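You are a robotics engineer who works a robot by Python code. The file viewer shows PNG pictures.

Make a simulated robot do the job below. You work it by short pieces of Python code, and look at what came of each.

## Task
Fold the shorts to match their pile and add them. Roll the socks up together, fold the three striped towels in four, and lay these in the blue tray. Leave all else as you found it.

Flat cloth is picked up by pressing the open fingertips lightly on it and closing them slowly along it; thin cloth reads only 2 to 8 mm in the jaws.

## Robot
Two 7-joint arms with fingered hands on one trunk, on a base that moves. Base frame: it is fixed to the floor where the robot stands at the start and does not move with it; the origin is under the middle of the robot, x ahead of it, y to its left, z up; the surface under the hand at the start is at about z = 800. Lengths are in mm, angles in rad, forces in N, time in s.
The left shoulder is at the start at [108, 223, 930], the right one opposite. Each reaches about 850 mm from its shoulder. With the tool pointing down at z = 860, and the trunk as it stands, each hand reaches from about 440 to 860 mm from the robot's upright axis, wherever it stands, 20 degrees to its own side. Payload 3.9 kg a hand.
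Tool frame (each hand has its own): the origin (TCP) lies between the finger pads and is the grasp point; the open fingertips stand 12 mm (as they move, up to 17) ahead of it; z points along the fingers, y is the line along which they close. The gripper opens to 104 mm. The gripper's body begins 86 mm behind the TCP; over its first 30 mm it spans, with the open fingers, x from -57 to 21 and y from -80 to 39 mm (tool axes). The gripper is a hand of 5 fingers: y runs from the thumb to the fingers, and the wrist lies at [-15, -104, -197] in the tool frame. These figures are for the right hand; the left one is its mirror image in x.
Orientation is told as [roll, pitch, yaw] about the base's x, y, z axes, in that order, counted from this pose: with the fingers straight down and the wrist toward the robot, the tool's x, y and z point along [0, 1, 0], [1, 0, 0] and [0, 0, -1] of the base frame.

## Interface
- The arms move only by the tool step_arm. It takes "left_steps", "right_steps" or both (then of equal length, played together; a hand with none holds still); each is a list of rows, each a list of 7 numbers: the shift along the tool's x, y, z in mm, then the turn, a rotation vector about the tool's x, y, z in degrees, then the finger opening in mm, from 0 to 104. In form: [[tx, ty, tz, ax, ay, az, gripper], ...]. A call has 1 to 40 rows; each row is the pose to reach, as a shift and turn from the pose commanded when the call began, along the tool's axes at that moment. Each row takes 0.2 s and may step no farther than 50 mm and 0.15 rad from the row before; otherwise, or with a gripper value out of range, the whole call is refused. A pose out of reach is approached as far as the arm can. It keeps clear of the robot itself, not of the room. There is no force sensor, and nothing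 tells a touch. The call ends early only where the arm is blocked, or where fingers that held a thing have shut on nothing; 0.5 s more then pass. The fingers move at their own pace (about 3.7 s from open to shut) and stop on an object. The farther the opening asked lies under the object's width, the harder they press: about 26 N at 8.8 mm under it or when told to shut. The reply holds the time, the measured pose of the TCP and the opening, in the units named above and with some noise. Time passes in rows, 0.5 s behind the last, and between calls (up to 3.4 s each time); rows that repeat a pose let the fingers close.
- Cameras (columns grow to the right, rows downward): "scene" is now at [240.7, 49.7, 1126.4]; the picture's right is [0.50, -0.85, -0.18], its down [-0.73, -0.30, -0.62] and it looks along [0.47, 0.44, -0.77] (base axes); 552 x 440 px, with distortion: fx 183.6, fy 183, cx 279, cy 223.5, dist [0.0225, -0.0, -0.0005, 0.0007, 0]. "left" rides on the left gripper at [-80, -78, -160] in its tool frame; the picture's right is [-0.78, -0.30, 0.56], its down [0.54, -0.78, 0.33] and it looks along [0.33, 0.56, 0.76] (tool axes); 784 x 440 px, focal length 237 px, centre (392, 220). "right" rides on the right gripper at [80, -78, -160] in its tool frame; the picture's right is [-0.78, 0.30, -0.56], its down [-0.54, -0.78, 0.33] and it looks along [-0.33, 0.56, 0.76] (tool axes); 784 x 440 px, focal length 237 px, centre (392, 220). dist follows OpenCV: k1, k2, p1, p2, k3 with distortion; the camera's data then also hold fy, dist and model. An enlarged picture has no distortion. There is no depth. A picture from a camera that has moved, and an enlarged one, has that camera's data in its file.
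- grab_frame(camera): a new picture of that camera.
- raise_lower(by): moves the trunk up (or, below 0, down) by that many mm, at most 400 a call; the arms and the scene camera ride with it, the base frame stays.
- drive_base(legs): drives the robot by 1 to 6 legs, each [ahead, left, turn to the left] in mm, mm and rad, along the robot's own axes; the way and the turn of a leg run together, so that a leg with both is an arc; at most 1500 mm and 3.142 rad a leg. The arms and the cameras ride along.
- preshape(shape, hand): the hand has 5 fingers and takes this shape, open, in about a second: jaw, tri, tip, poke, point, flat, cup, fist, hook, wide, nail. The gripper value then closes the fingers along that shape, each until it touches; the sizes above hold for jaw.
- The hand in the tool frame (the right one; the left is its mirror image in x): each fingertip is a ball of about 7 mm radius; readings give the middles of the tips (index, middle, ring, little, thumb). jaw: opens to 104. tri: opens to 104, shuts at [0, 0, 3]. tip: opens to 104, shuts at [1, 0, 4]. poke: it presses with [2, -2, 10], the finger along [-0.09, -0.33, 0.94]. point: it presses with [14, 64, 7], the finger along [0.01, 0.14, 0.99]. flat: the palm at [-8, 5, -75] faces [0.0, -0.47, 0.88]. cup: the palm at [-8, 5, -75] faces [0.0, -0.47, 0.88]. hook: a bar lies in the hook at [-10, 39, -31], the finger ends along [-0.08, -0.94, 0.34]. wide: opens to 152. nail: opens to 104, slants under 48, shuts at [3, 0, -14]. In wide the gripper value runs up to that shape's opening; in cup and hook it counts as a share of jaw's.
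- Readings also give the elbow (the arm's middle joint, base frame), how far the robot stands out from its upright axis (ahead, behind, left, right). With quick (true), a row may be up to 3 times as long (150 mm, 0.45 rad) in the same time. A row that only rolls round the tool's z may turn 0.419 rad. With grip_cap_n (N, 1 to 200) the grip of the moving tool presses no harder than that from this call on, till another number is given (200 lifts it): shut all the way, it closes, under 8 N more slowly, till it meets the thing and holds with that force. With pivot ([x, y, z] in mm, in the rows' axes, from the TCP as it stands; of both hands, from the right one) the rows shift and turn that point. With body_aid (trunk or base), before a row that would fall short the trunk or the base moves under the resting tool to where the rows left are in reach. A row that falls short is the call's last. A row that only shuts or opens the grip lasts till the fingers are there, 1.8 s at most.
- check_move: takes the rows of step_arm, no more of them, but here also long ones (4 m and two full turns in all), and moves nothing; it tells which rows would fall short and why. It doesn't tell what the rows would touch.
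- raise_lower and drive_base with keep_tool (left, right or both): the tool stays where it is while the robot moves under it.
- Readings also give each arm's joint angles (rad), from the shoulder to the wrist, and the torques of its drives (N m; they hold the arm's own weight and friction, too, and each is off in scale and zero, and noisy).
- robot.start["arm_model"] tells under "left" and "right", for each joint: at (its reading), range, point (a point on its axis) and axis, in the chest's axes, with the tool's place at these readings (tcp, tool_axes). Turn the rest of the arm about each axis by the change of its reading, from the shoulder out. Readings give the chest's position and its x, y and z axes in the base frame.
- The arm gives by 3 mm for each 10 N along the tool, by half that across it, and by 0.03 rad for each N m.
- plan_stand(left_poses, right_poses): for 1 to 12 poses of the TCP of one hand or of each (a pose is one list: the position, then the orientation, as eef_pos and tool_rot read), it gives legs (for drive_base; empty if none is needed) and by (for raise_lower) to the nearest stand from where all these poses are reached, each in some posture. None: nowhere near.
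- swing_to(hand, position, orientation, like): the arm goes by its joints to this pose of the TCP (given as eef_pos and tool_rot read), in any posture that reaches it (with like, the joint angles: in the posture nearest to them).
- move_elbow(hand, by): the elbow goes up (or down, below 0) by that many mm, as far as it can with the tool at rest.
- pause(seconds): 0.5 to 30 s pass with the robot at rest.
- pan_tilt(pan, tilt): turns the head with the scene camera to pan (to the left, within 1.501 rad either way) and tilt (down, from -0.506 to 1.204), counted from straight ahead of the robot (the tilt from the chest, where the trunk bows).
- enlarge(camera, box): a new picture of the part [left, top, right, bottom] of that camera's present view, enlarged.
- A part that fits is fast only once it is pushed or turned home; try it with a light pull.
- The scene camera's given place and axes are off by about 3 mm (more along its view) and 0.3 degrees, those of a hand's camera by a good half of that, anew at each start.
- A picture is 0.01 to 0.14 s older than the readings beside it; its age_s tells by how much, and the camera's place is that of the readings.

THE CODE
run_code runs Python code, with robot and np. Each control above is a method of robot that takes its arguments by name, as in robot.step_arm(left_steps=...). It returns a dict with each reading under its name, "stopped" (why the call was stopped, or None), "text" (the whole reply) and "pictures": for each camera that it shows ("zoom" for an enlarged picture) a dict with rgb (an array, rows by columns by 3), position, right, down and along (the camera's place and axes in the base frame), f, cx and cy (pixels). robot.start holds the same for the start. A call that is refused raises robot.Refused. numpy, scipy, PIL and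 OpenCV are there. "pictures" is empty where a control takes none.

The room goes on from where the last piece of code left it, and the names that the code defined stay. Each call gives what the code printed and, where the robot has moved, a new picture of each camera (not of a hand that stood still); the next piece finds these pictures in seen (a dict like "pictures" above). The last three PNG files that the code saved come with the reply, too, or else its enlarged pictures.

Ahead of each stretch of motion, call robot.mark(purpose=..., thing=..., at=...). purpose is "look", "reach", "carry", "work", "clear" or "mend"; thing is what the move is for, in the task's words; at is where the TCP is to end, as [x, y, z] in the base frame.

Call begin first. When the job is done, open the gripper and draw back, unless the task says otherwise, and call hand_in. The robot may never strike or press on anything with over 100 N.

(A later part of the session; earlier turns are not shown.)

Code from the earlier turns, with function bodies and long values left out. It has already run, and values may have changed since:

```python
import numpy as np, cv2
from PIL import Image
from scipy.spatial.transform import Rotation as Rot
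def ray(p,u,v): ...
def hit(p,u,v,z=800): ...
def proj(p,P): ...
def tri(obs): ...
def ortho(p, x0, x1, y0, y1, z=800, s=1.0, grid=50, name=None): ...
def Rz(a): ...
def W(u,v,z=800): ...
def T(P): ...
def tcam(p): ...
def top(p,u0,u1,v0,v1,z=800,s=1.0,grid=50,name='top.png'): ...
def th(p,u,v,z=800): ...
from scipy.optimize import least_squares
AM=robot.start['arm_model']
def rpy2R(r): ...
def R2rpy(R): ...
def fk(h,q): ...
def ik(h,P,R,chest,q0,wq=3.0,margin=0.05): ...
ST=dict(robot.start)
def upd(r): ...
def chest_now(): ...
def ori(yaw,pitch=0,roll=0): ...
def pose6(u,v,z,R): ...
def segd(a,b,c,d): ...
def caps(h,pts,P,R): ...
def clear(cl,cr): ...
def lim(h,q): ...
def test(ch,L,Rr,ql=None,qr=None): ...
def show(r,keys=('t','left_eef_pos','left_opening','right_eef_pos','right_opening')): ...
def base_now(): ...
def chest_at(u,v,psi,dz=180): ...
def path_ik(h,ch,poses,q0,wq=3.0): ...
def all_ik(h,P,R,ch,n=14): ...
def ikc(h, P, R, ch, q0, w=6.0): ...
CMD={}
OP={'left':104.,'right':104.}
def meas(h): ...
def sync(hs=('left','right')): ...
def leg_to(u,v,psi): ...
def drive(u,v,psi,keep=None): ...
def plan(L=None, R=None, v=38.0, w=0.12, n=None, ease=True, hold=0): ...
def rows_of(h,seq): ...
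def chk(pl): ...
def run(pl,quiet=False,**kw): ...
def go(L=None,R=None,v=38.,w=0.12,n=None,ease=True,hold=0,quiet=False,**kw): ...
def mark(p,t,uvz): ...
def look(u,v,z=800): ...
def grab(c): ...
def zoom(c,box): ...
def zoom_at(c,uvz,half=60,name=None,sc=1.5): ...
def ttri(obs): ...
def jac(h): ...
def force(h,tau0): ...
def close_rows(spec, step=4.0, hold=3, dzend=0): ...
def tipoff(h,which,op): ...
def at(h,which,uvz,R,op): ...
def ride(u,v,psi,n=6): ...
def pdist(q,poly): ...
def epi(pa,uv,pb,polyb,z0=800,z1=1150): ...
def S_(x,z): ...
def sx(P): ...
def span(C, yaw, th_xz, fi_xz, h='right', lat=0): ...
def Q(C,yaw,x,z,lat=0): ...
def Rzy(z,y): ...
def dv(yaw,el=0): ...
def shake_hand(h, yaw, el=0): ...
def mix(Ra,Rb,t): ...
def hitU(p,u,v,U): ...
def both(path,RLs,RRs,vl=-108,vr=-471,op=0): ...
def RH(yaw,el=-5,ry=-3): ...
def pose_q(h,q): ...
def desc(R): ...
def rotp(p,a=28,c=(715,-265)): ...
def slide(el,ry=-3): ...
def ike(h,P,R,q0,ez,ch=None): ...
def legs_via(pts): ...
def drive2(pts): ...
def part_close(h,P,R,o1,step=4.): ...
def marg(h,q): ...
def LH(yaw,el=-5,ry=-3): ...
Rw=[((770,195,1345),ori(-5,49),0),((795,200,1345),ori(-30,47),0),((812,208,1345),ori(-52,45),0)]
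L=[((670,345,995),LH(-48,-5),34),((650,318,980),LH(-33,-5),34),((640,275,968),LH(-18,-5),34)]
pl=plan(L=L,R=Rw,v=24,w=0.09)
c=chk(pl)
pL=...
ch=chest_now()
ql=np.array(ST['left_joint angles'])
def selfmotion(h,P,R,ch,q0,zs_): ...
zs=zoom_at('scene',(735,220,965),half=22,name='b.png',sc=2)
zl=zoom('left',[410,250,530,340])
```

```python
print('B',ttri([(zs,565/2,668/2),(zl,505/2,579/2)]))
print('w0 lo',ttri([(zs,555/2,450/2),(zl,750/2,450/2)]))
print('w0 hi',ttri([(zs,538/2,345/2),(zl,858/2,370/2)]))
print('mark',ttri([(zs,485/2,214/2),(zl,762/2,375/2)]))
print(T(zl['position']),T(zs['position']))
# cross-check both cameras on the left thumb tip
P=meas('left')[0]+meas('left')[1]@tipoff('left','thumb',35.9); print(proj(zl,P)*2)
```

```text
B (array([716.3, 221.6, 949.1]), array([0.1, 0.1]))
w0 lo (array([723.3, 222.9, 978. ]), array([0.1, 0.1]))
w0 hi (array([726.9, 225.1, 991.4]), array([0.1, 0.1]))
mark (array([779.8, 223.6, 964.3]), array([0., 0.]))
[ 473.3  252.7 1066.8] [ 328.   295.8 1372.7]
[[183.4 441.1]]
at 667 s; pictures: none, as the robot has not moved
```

```python
Lh=LH(-20,-24)
pl=plan(L=[((662,250,982),LH(-19,-17),34),((690,229,980),Lh,33)],v=16,w=0.08); c=chk(pl)
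if 'short' not in c['text']:
    mark('reach','teal striped towel',(734,224,964)); r=run(pl)
    e=T(ST['left_elbow'])
    if e[2]>868 or e[0]<345:
        r=run(plan(L=[((712,224,972),Lh,32),((734,223,964),Lh,32)],v=14))
    zs=zoom_at('scene',(735,220,965),half=25,name='b.png',sc=2)
    zl=zoom('left',[330,190,470,330]); Image.fromarray(zl['rgb']).resize((zl['rgb'].shape[1]*3//2,zl['rgb'].shape[0]*3//2),Image.LANCZOS).save('a.png')
```

```text
CHECK: every row is in reach
left fingertips at the last pose, as now bent (base frame): [[552.0, 504.0, 983.0], [545.0, 503.0, 967.0], [534.0, 502.0, 953.0], [516.0, 503.0, 945.0], [552.0, 454.0, 980.0]]
t: 668.4
left_eef_pos: [481.7, 498.9, 968.9]
left_tool_rot: [-1.463, 0.047, 1.663]
left_opening: 35.9
left_shape: jaw
left_fingertips: [[-6.0, 24.4, 4.7], [11.2, 24.3, 3.7], [28.1, 25.2, -0.5], [43.7, 27.2, -12.5], [0.1, -25.1, 3.2]]
left_joint angles: [0.391, -0.065, -1.157, 1.983, -1.196, -1.707, 2.543]
left_joint torques: [5.3, -6.33, 1.69, 4.47, -1.03, 0.6, -0.14]
left_elbow: [132.0, 585.0, 830.0]
right_eef_pos: [664.2, 504.0, 1346.0]
right_tool_rot: [0.011, -0.785, -0.511]
right_opening: 5.5
right_shape: jaw
right_fingertips: [[4.8, 9.8, 4.3], [-11.4, 8.2, 2.7], [-28.5, 4.6, 1.0], [-41.5, 5.7, -12.1], [0.4, -5.4, 2.5]]
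right_joint angles: [2.173, -0.07, -1.499, 0.918, 0.422, -2.007, 1.269]
right_joint torques: [16.7, 1.99, 3.85, -2.3, -1.17, 0.47, 0.05]
right_elbow: [430.0, 316.0, 1303.0]
left joints allow a turn about the tool's z of: [4.712, -0.175]
trunk travel left (down, up): [-254.0, 137.0]
robot x, y, heading: [75.1, 359.7, 0.4]
stands out: [620.0, 390.0, 280.0, 280.0]
chest position: [62.6, 354.4, 1139.0]
chest axes: [[0.9179, 0.3914, -0.0662], [-0.3922, 0.9199, 0.0011], [0.0613, 0.0249, 0.9978]]
head pan, tilt: [-0.091, 0.461]
stopped in row 3 (left hand): the arm was blocked; the commanded pose is now the measured one
at 670 s; pictures: scene, right, b.png, a.png
```

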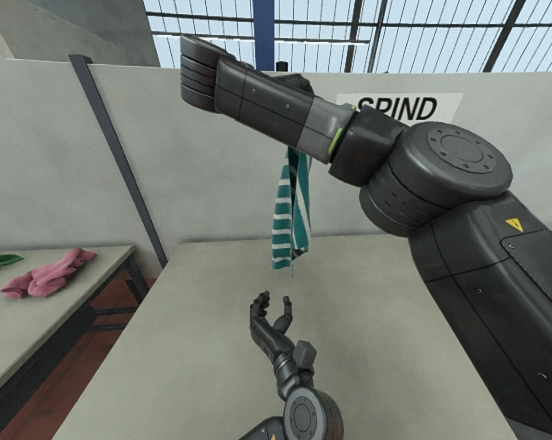

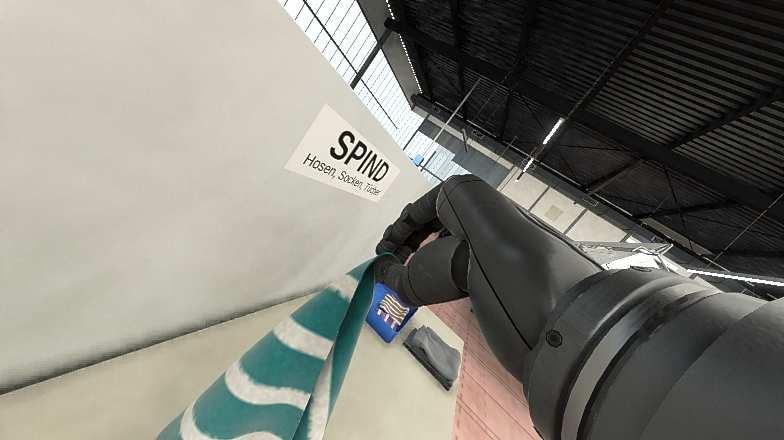

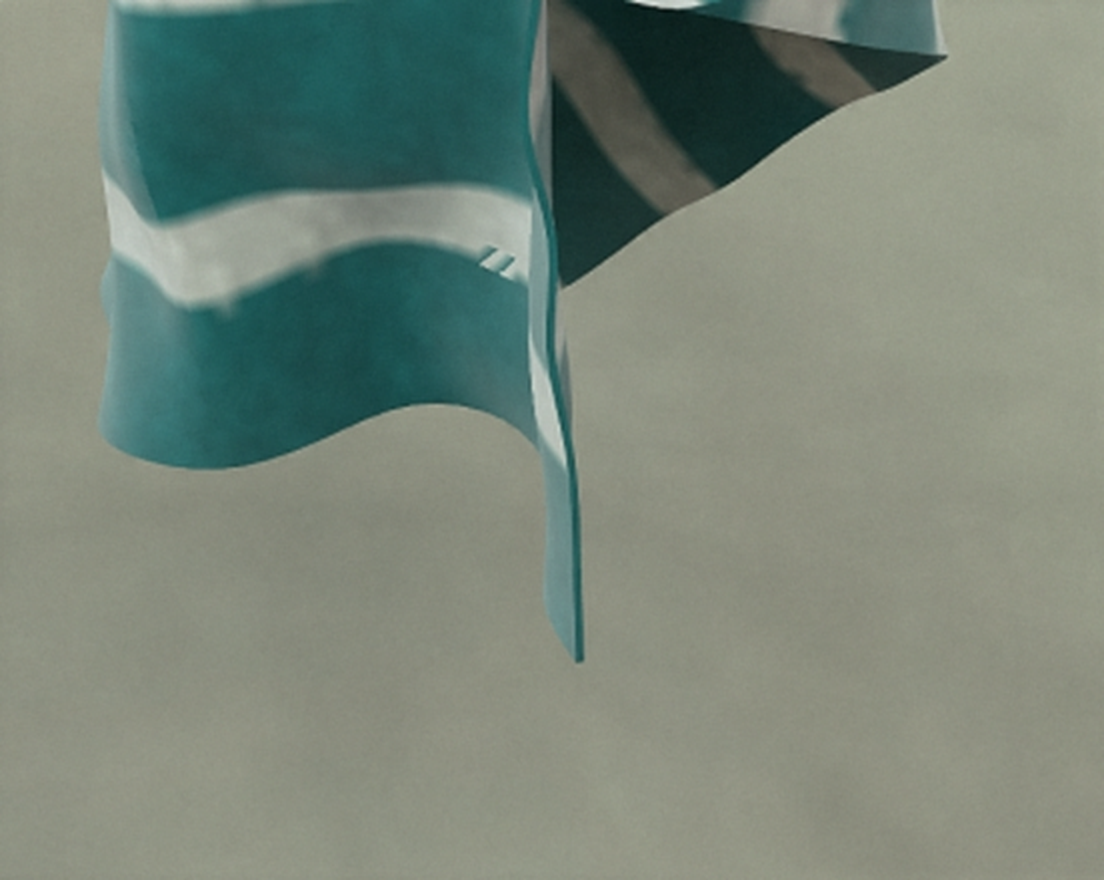

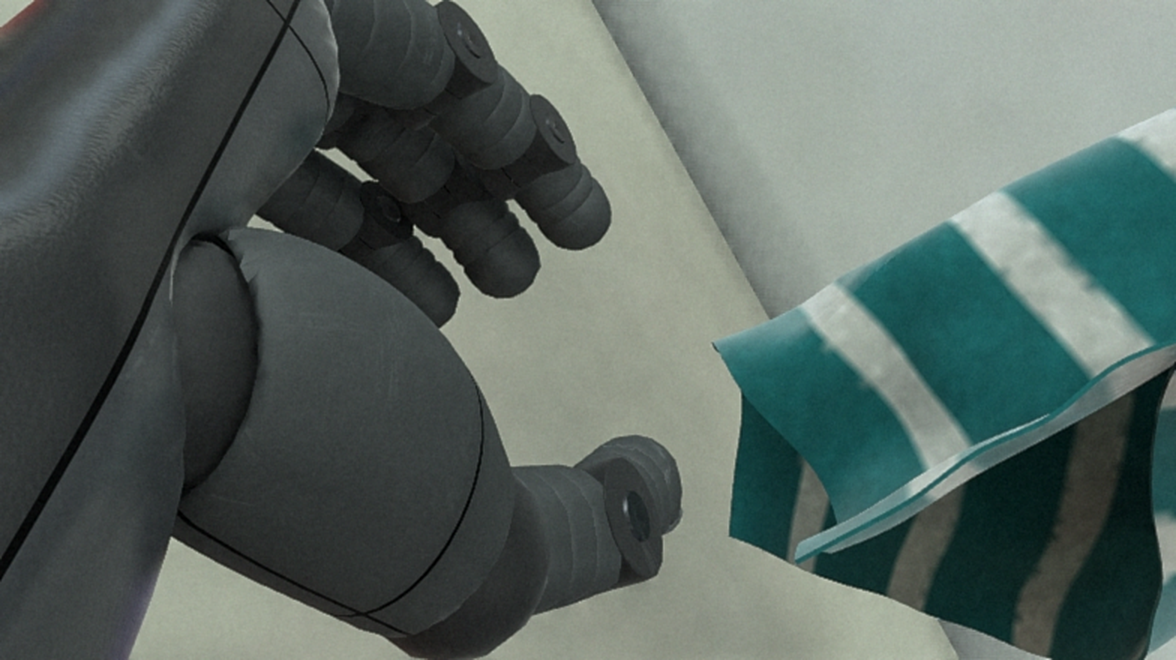

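```python
print(T(np.zeros(3)),T(ST['left_elbow']),base_now())
mark('mend','teal striped towel',(540,274,969))
r=drive(109,302,0)
print(T(ST['left_elbow']),OP,ST['right_opening'])
zs=zoom_at('scene',(635,220,965),half=22,name='b.png',sc=2)
zl=zoom('left',[410,250,530,340]); Image.fromarray(zl['rgb']).resize((zl['rgb'].shape[1]*2,zl['rgb'].shape[0]*2),Image.LANCZOS).save('a.png')
```

```text
[0. 0. 0.] [348.4 488.1 830. ] (np.float64(208.6305615753175), np.float64(302.4853529954263), np.float64(0.11655357382528606))
t=672.1 | L [540.5 273.  967.7] op 35.9 | R [ 712.1  206.9 1344.4] op 5.5
base [111.1 304.1   0.3]
[248.1 486.9 830. ] {'left': np.float64(33.0), 'right': np.float64(0.0)} 5.5
at 675 s; pictures: scene, right, left, b.png, a.png
```

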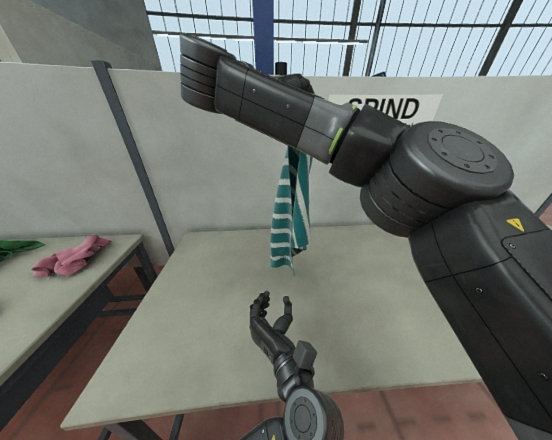

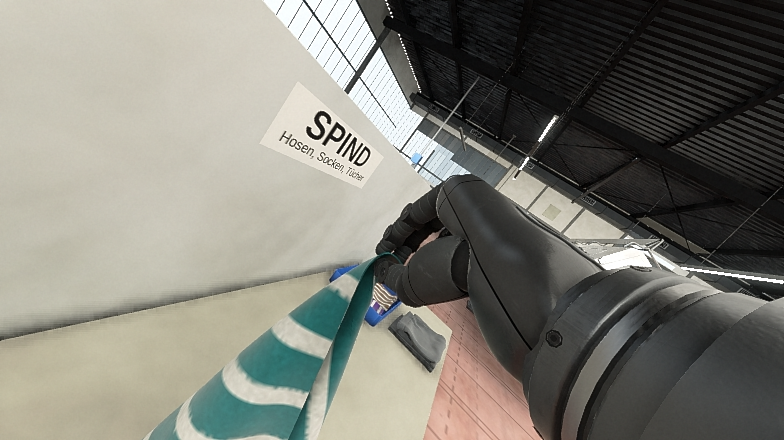

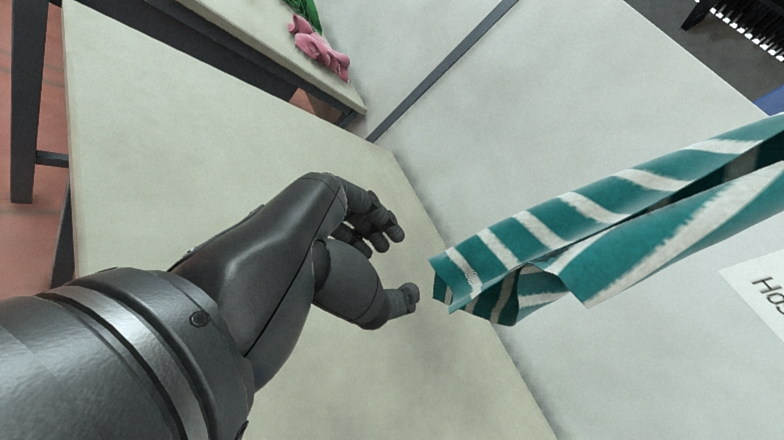

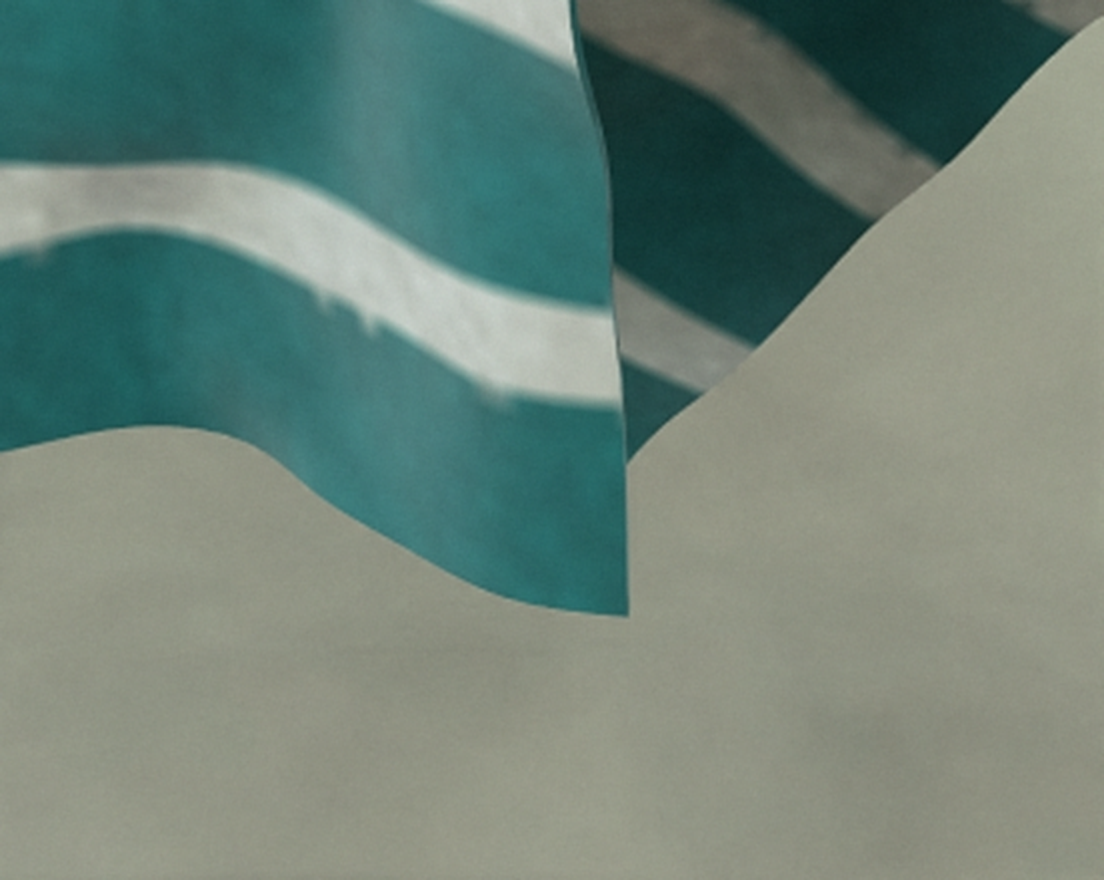

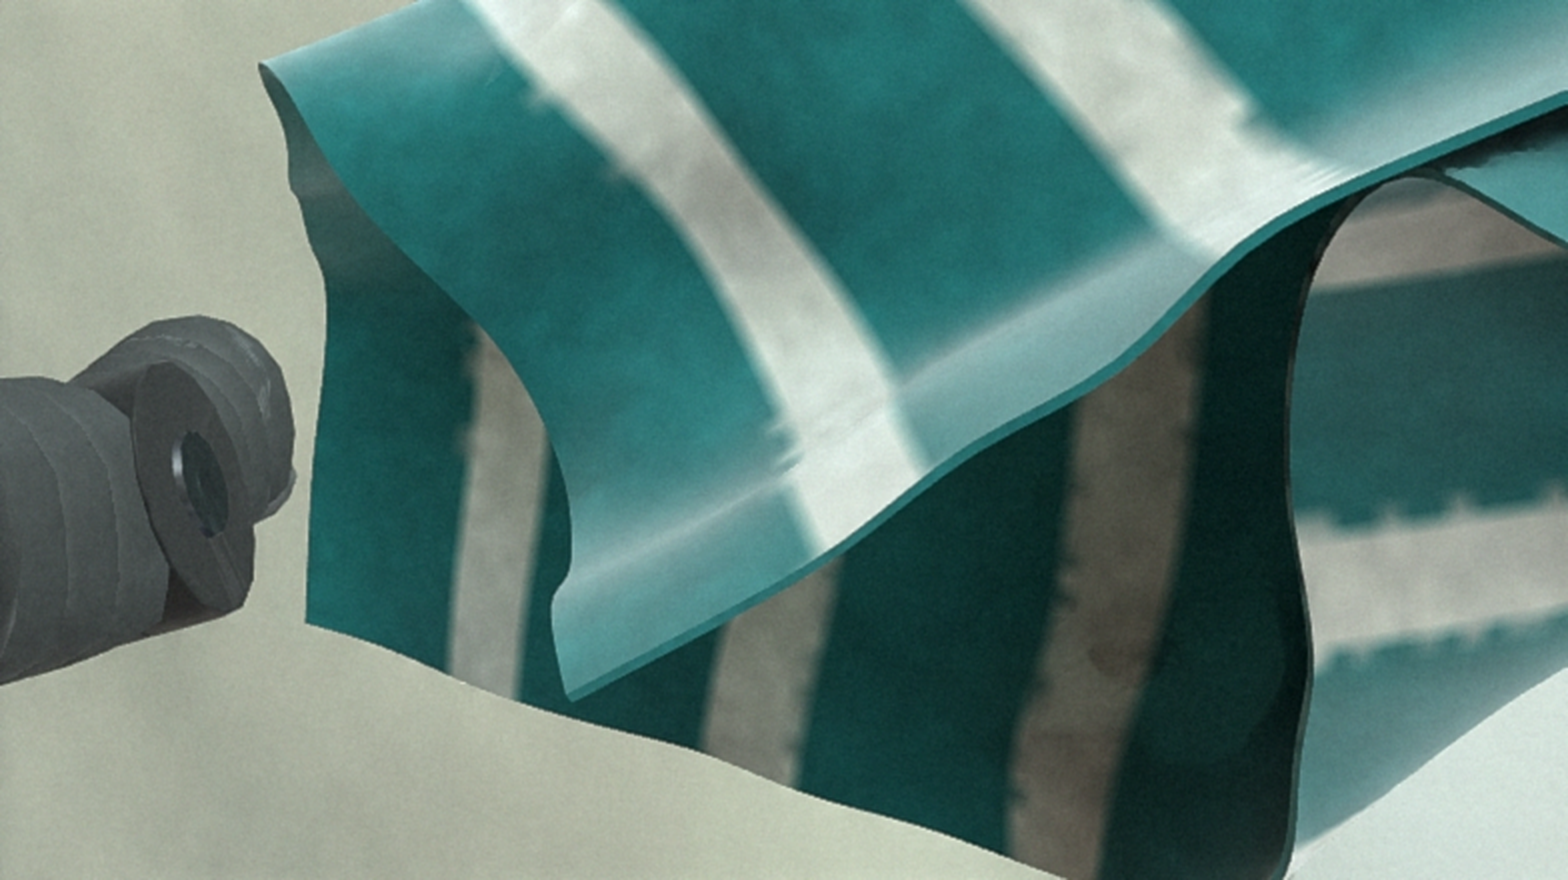

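```python
zs=zoom_at('scene',(635,220,965),half=22,name='b.png',sc=2)
zl=zoom('left',[410,250,530,340]); Image.fromarray(zl['rgb']).resize((zl['rgb'].shape[1]*2,zl['rgb'].shape[0]*2),Image.LANCZOS).save('a.png')
```

```text
at 677 s; pictures: b.png, a.png
```

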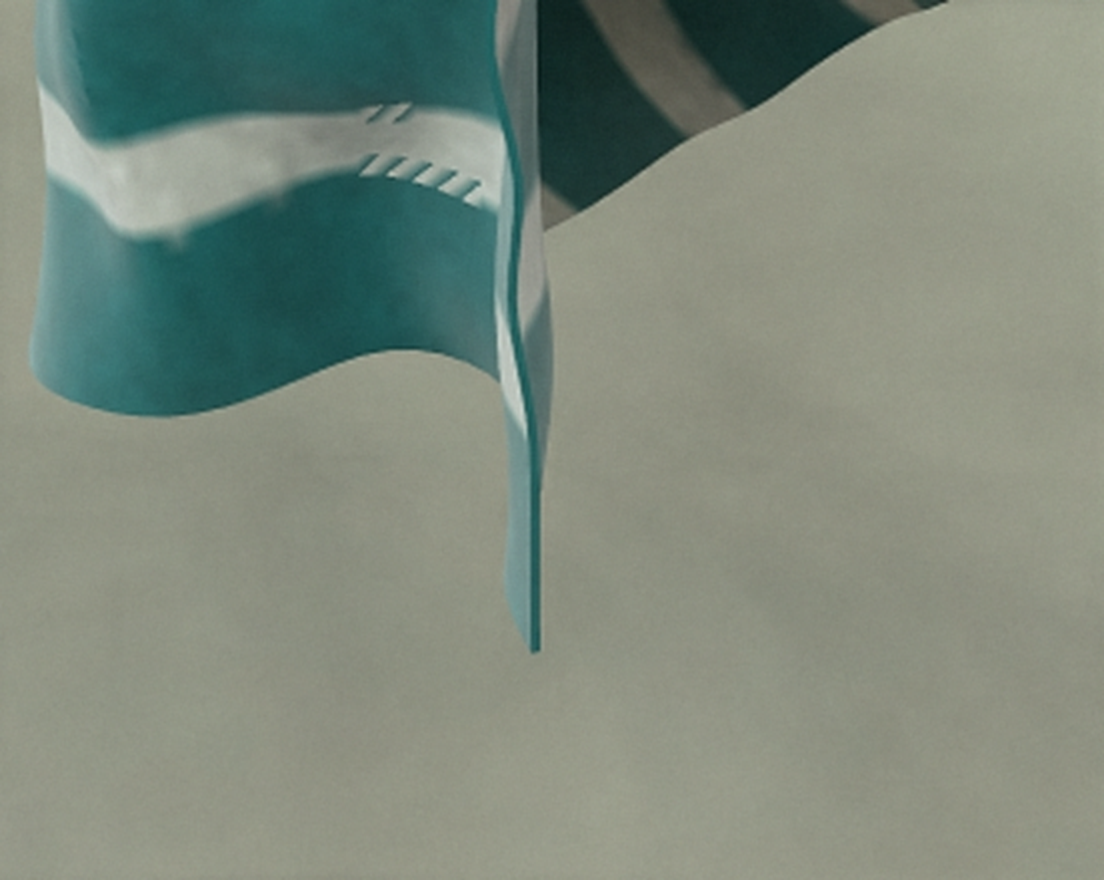

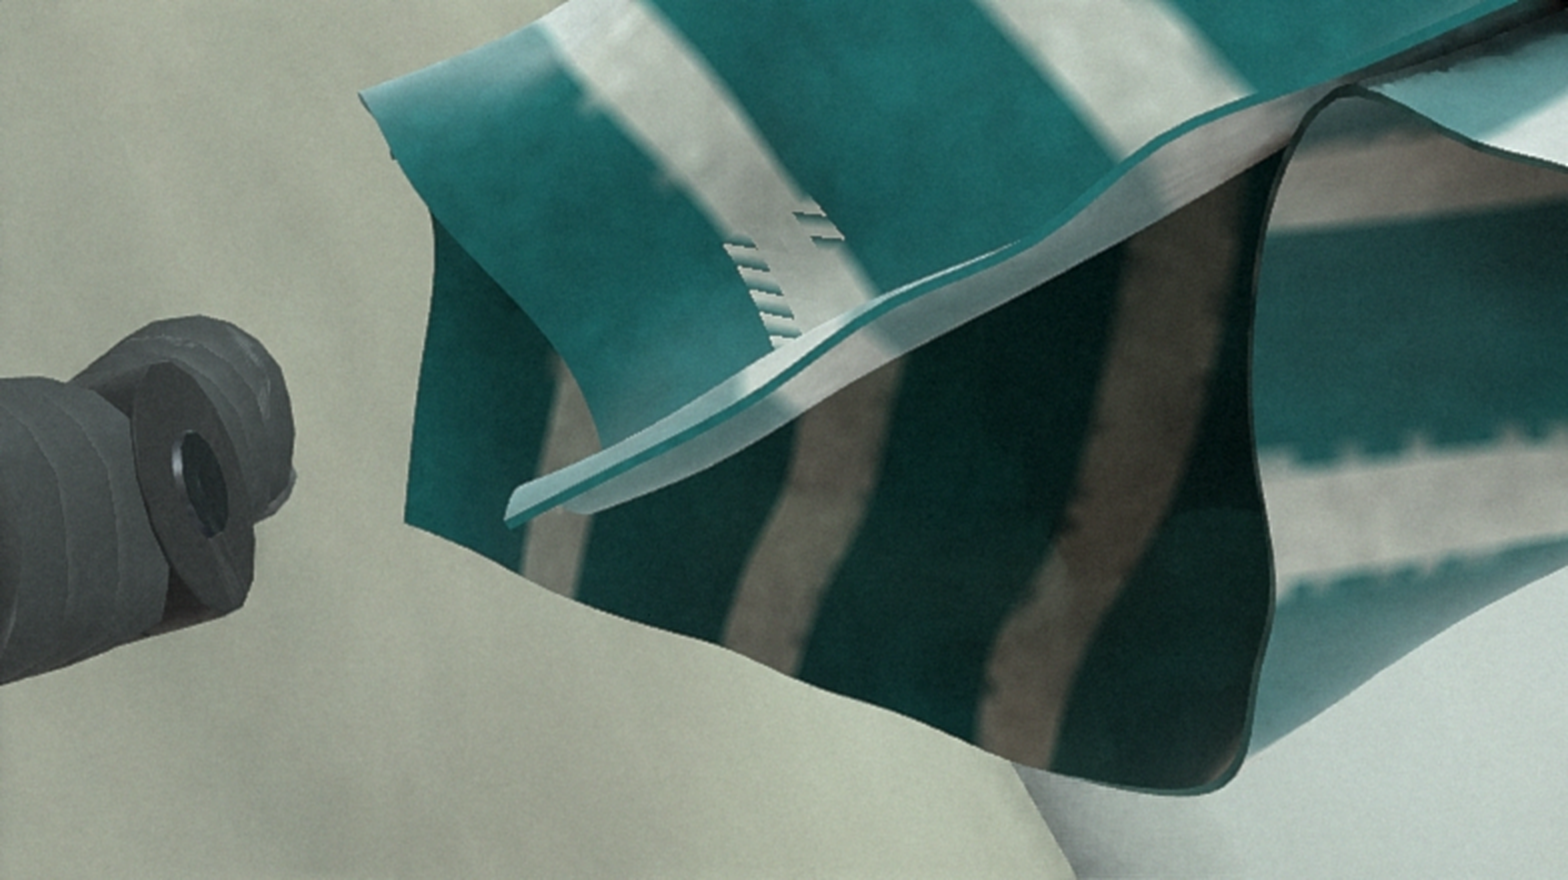

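```python
B,e=ttri([(zs,535/2,652/2),(zl,510/2,525/2)]); print(B,e, T(CMD['left'][0]),T(CMD['right'][0]))
G=B+np.array([17.5,2,15]); Lh=LH(-20,-18)
pl=plan(L=[(tuple(G+np.array([-68,24,14])),LH(-19,-13),34),(tuple(G+np.array([-40,4,11])),Lh,33),(tuple(G+np.array([-20,1,6])),Lh,32),(tuple(G),Lh,32)],v=15,w=0.08); c=chk(pl)
if 'short' not in c['text']:
    mark('reach','teal striped towel',tuple(G)); r=run(pl)
    zs=zoom_at('scene',tuple(G),half=25,name='b.png',sc=2)
    zl=zoom('left',[330,190,470,330]); Image.fromarray(zl['rgb']).resize((zl['rgb'].shape[1]*3//2,zl['rgb'].shape[0]*3//2),Image.LANCZOS).save('a.png')
```

```text
[619.8 223.9 948.2] [0.3 0.3] [540.5 273.  967.7] [ 712.1  206.9 1344.4]
CHECK: every row is in reach
left fingertips at the last pose, as now bent (base frame): [[504.0, 480.0, 967.0], [498.0, 479.0, 950.0], [489.0, 479.0, 935.0], [472.0, 479.0, 925.0], [504.0, 431.0, 963.0]]
t=680.0 | L [637.3 225.3 963.1] op 33.8 | R [ 711.8  206.8 1344.7] op 5.5
    left meas-cmd [ 0.  -0.6 -0.1] rot [ 0.  -0.2 -0.1] q [0.916, -0.086, -1.272, 1.665, -0.548, -1.895, 2.714] elbow [385.2 480.2 926. ]
at 680 s; pictures: scene, left, b.png, a.png
```

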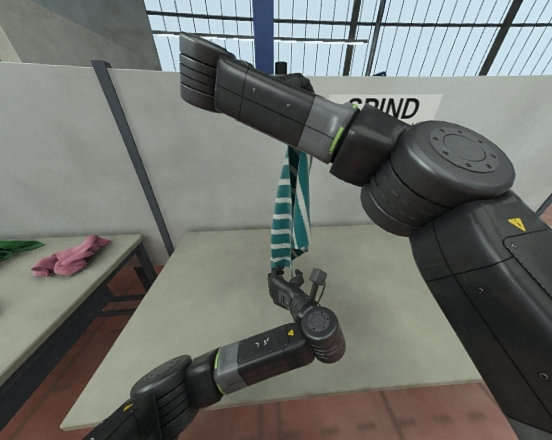

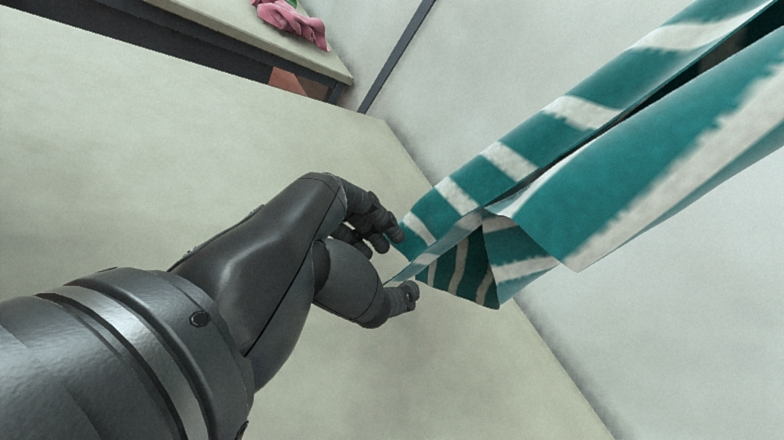

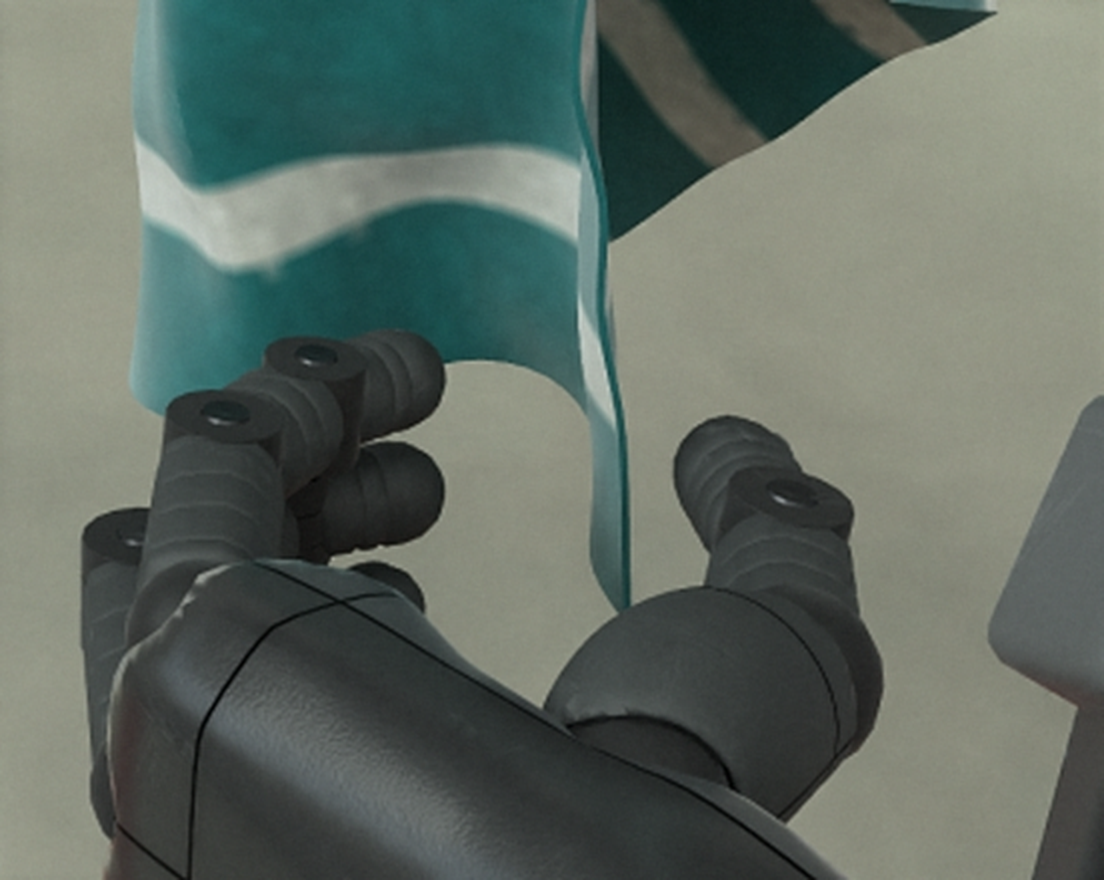

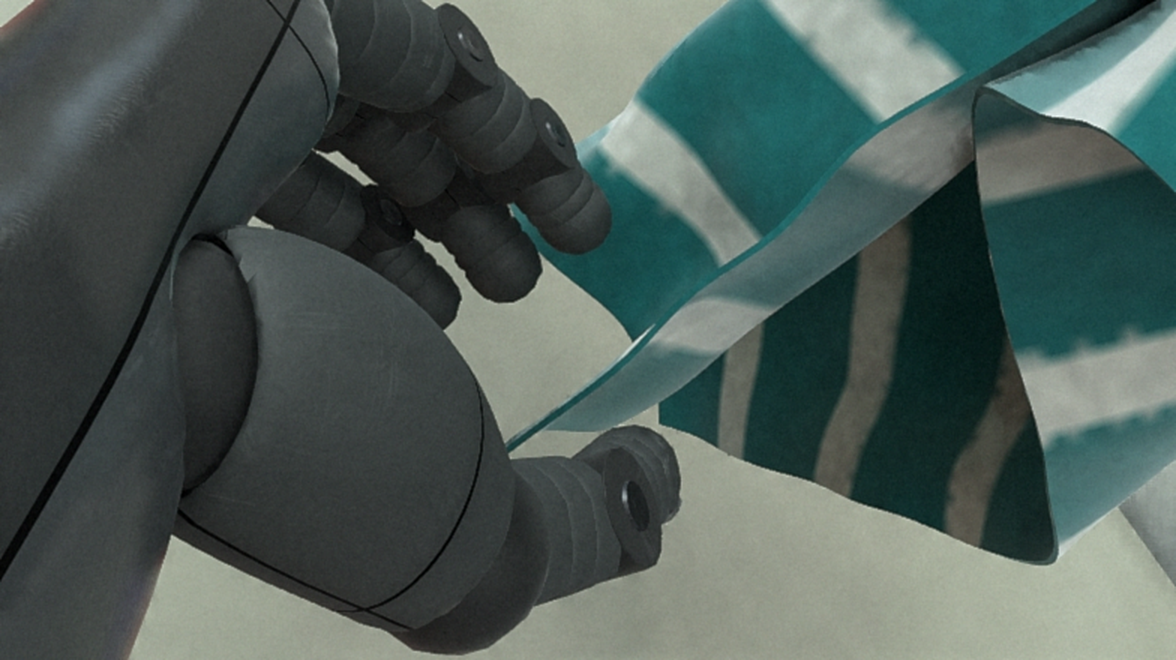

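```python
G2=G+np.array([0,-4,2])
mark('work','teal striped towel',tuple(G2))
r=run(close_rows({'left':(tuple(G+np.array([0,-1,1])),tuple(G2),Lh)},step=6,hold=3))
print(np.linalg.norm(meas('left')[0]-meas('right')[0]))
zs=zoom_at('scene',tuple(G),half=25,name='b.png',sc=2)
Ra=CMD['right'][1]; Re=ori(0,15)
L=[((650,310,1010),mix(Lh,Re,.3),0),((690,420,1075),mix(Lh,Re,.65),0),((730,480,1125),Re,0),((740,494,1140),Re,0)]
Rw=[((715,165,1320),ori(-32,40),0),((725,125,1250),ori(-14,28),0),((736,113,1170),Re,0),((740,110,1140),Re,0)]
pl=plan(L=L,R=Rw,v=26,w=0.11); c=chk(pl)
print([int(np.linalg.norm(a[0]-b[0])) for a,b in zip(pl['left'],pl['right'])])
```

```text
t=685.1 | L [637.1 222.2 965.5] op 3.8 | R [ 711.9  206.8 1344.7] op 5.5
    left meas-cmd [-0.2  0.2  0.3] rot [ 0.  -0.2 -0.1] q [1.004, -0.075, -1.349, 1.658, -0.44, -1.943, 2.798] elbow [401.6 483.1 947. ]
386.80963018001506
CHECK: every row is in reach
left fingertips at the last pose, as now bent (base frame): [[502.0, 741.0, 1140.0], [490.0, 754.0, 1137.0], [482.0, 769.0, 1140.0], [476.0, 782.0, 1153.0], [488.0, 739.0, 1138.0]]
right fingertips at the last pose, as now bent (base frame): [[646.0, 398.0, 1139.0], [652.0, 383.0, 1140.0], [654.0, 366.0, 1141.0], [658.0, 352.0, 1154.0], [634.0, 387.0, 1137.0]]
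[383, 375, 367, 359, 352, 347, 343, 340, 339, 340, 342, 344, 347, 350, 353, 357, 362, 369, 378, 384]
at 686 s; pictures: scene, left, b.png
```

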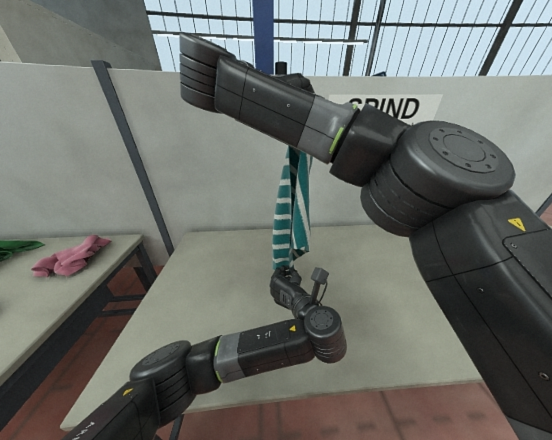

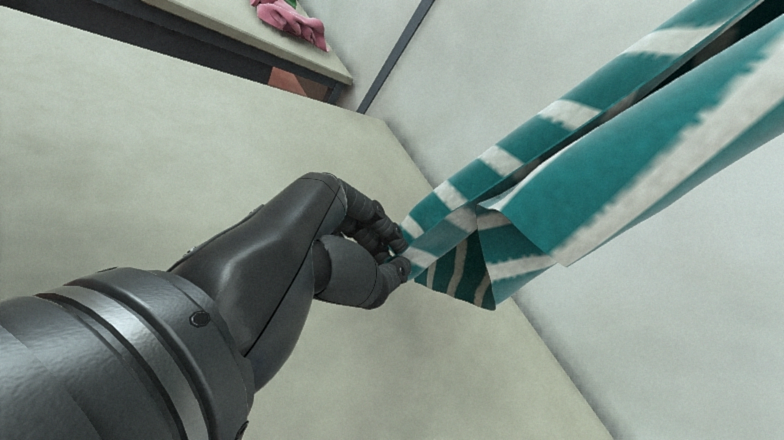

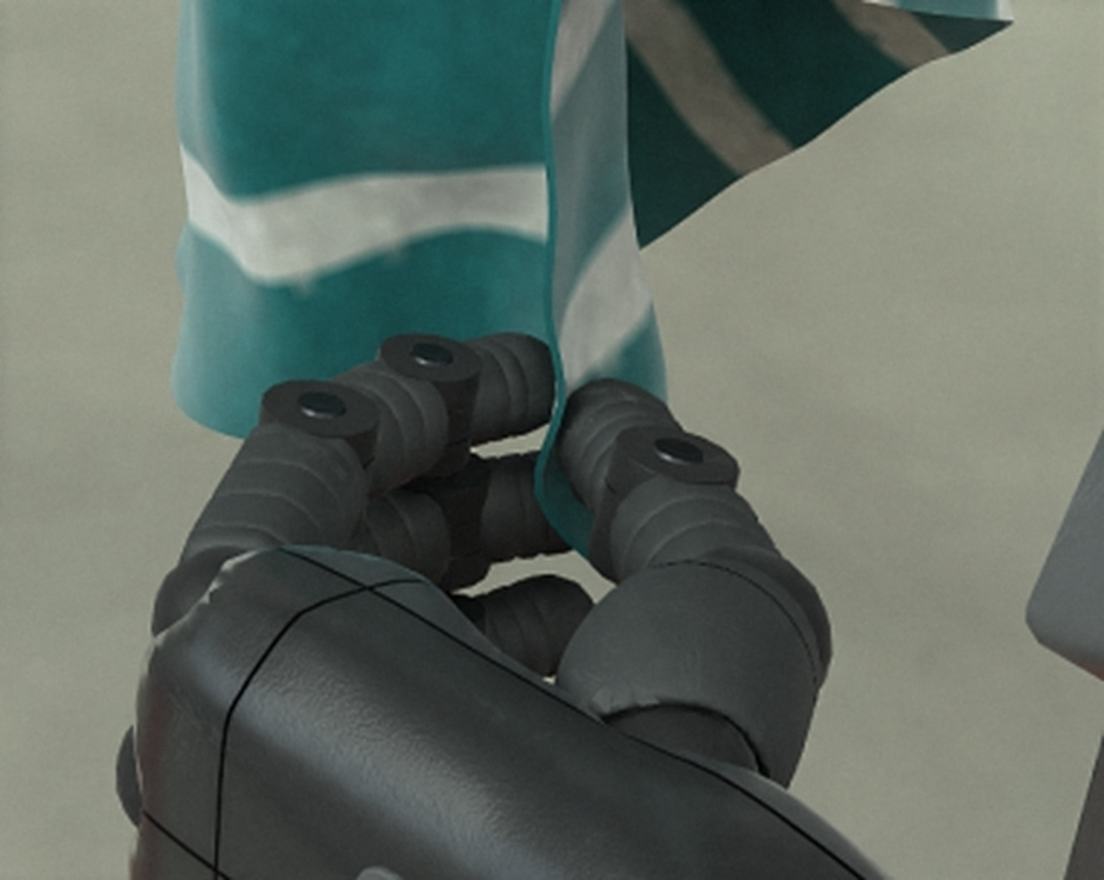

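```python
mark('work','teal striped towel',(740,494,1140)); run(pl)
look(720,302,900)
zs=zoom_at('scene',(740,302,980),half=110,name='b.png',sc=2)
```

```text
t=690.9 | L [ 740.1  494.  1139.7] op 2.1 | R [ 740.3  111.4 1140.1] op 5.5
    left meas-cmd [ 0.1 -0.  -0.3] rot [-0.1 -0.1  0.1] q [1.653, 0.623, -1.042, 1.55, 0.885, -1.477, 0.763] elbow [ 412.5  705.2 1150. ]
    right meas-cmd [0.3 1.4 0.1] rot [ 0.2 -0.1 -0.1] q [1.758, 0.677, -1.206, 1.559, 0.972, -1.398, 0.826] elbow [ 404.3 -109.2 1175. ]
at 693 s; pictures: scene, right, left, b.png
```

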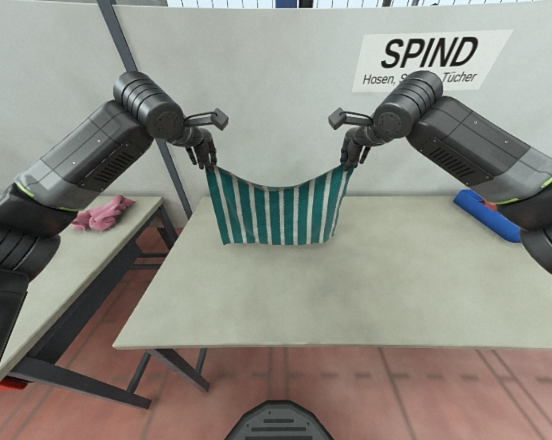

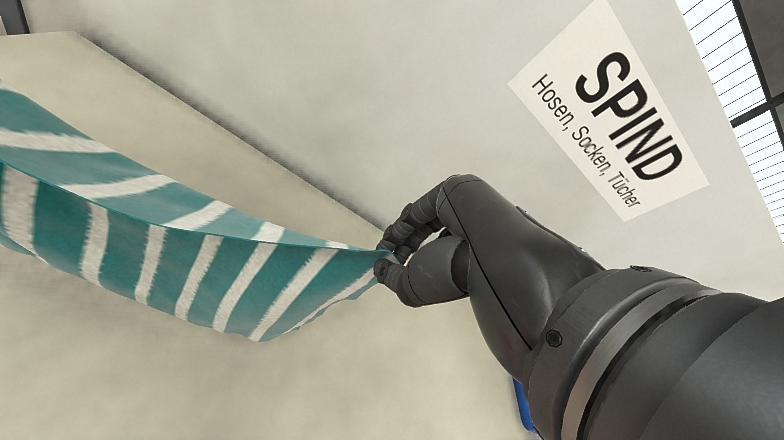

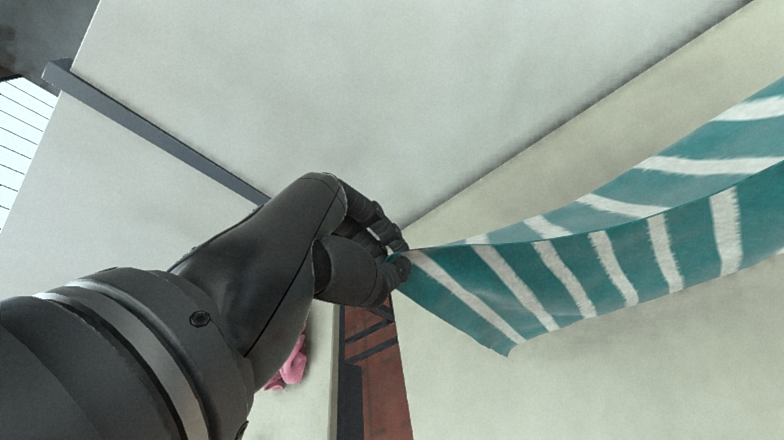

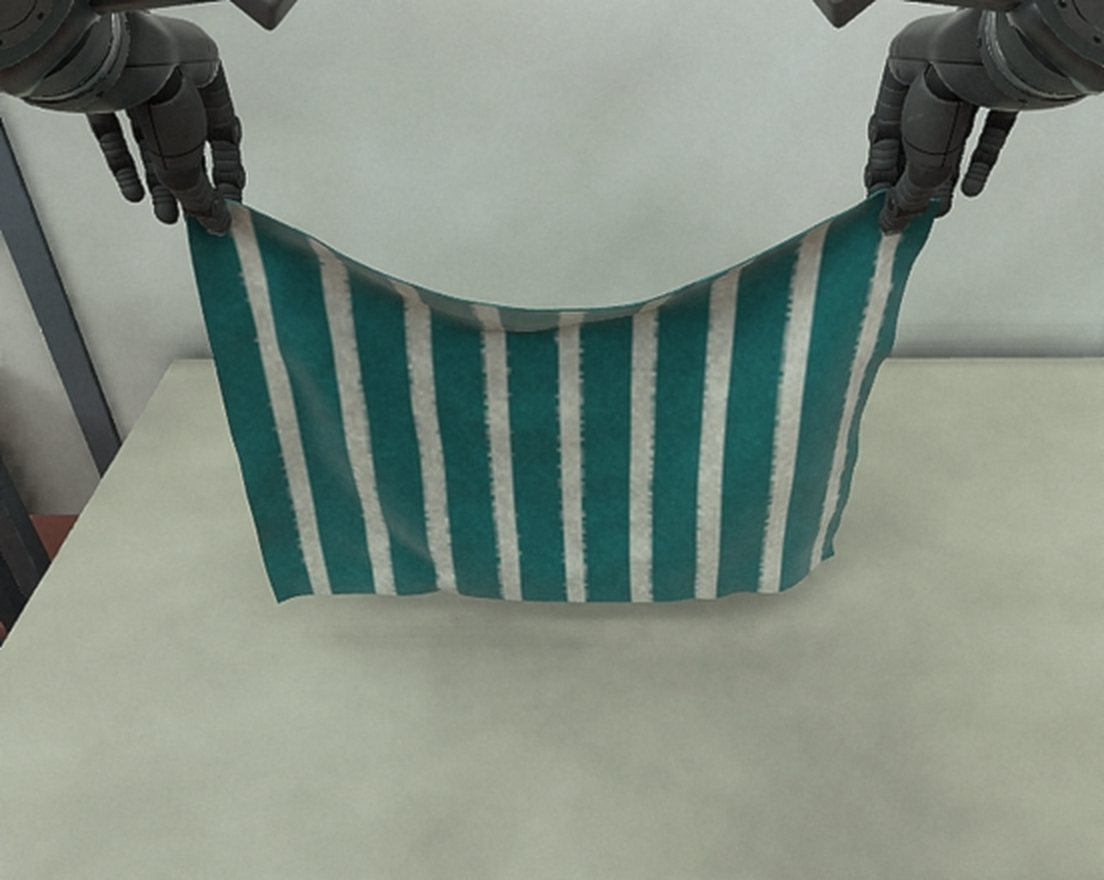

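```python
pL=seen['left']; pR=seen['right']
print('BL',ttri([(zs,279/2,602/2),(pL,508,356)]))
print('BR',ttri([(zs,832/2,556/2),(pR,325,313)]))
print('b w1',ttri([(zs,320/2,595/2),(pL,519,343)]))
print('b w4',ttri([(zs,513/2,600/2),(pL,631,306)]))
print('b w8',ttri([(zs,770/2,592/2),(pR,254,341)]))
print('b w6',ttri([(zs,642/2,601/2),(pR,180,319)]))
# top edge stripes
for nm,o in [('t5',[(zs,572/2,311/2),(pL,640,165),(pR,168,180)]),('t4',[(zs,486/2,307/2),(pL,580,198)]),('t6',[(zs,657/2,300/2),(pR,222,204)])]: print(nm,ttri(o))
zl=zoom('left',[350,210,470,300]); Image.fromarray(zl['rgb']).resize((zl['rgb'].shape[1]*3//2,zl['rgb'].shape[0]*3//2),Image.LANCZOS).save('a.png')
z1=zoom_at('scene',(740,494,1135),half=20,name='b.png',sc=1.5)
z2=zoom_at('scene',(740,111,1135),half=20,name='c.png',sc=1.5)
```

```text
BL (array([727.6, 513. , 837.3]), array([3.5, 3.5]))
BR (array([852.1,  34.4, 768.5]), array([11.7, 11.7]))
b w1 (array([740.8, 487.5, 831.2]), array([0.9, 0.9]))
b w4 (array([734.8, 334.6, 832. ]), array([1.4, 1.4]))
b w8 (array([737.5, 135.4, 836.9]), array([0.8, 0.8]))
b w6 (array([732.4, 235.9, 832.7]), array([0.9, 0.9]))
t5 (array([ 770.1,  292.8, 1059.1]), array([5. , 4.1, 3.3]))
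t4 (array([ 759.4,  347.8, 1072.5]), array([1.3, 1.3]))
t6 (array([ 755.2,  240.2, 1081.6]), array([2.1, 2.1]))
at 693 s; pictures: a.png, b.png, c.png
```

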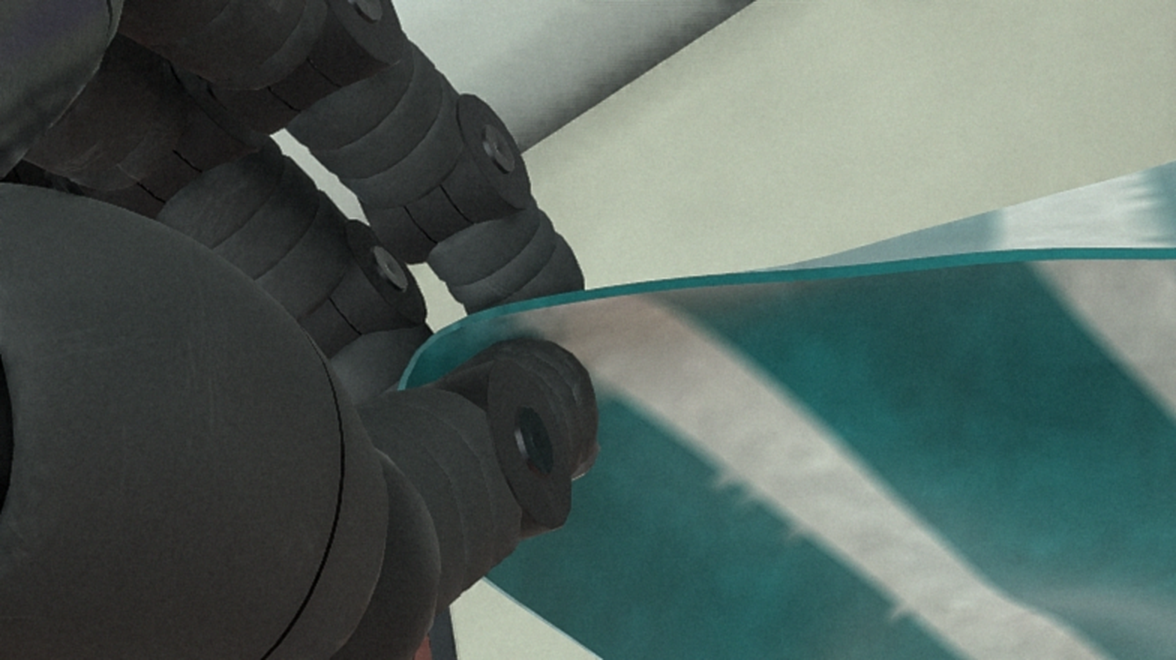

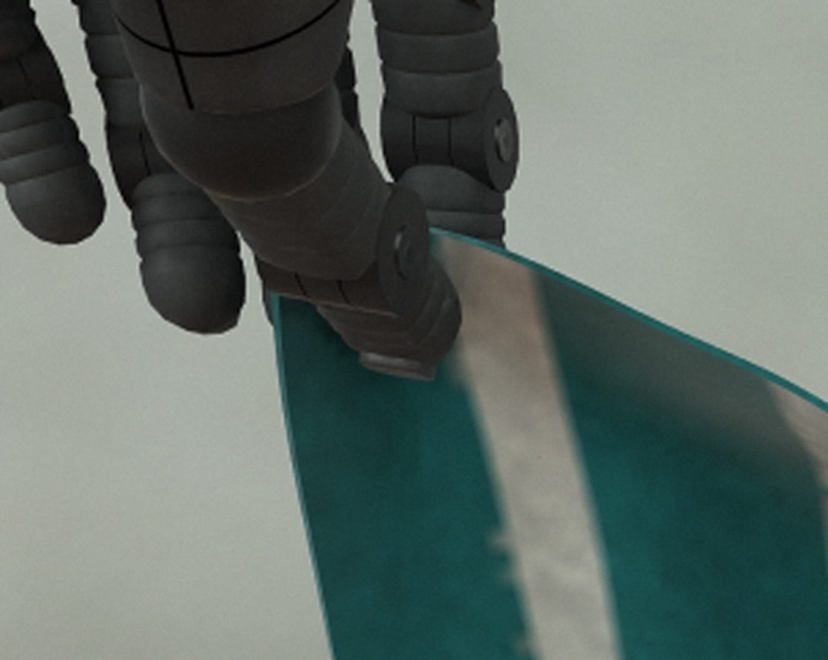

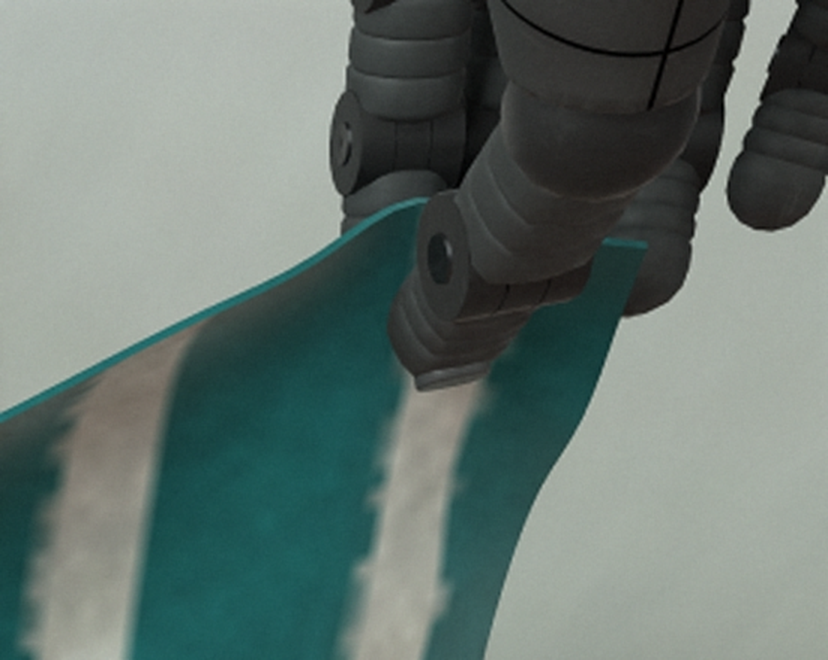

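```python
VC=302; HW=206.5
def both(u,z,R,hw=None,op=0):
    hw=HW if hw is None else hw
    return ((u,VC+hw,z),R,op),((u,VC-hw,z),R,op)
ws=[both(775,1135,ori(0,15),204),both(772,1112,ori(0,14)),both(748,1094,ori(0,13)),both(705,1068,ori(0,12)),both(655,1025,ori(0,10)),both(610,980,ori(0,8)),both(582,952,ori(0,6))]
pl=plan(L=[w[0] for w in ws],R=[w[1] for w in ws],v=15); c=chk(pl)
if 'short' not in c['text']:
    mark('work','teal striped towel',(582,VC+HW,952)); run(pl)
    zs=zoom_at('scene',(660,302,830),half=110,name='b.png',sc=2)
```

```text
CHECK: every row is in reach
left fingertips at the last pose, as now bent (base frame): [[351.0, 693.0, 950.0], [336.0, 706.0, 948.0], [330.0, 721.0, 951.0], [325.0, 735.0, 964.0], [336.0, 691.0, 950.0]]
right fingertips at the last pose, as now bent (base frame): [[506.0, 323.0, 949.0], [512.0, 308.0, 950.0], [514.0, 291.0, 952.0], [520.0, 278.0, 965.0], [493.0, 314.0, 950.0]]
t=698.5 | L [581.4 508.6 952.1] op 2.1 | R [581.9  97.7 952. ] op 5.5
    left meas-cmd [-0.6  0.1  0.1] rot [-0.1 -0.2  0.1] q [1.257, 0.977, -1.117, 2.217, 0.791, -1.478, 1.127] elbow [ 323.7  788.1 1071. ]
    right meas-cmd [-0.1  2.2  0. ] rot [ 0.4 -0.3 -0.1] q [1.408, 1.021, -1.299, 2.224, 0.819, -1.407, 1.201] elbow [ 324.3 -188.4 1099. ]
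at 699 s; pictures: scene, right, left, b.png
```

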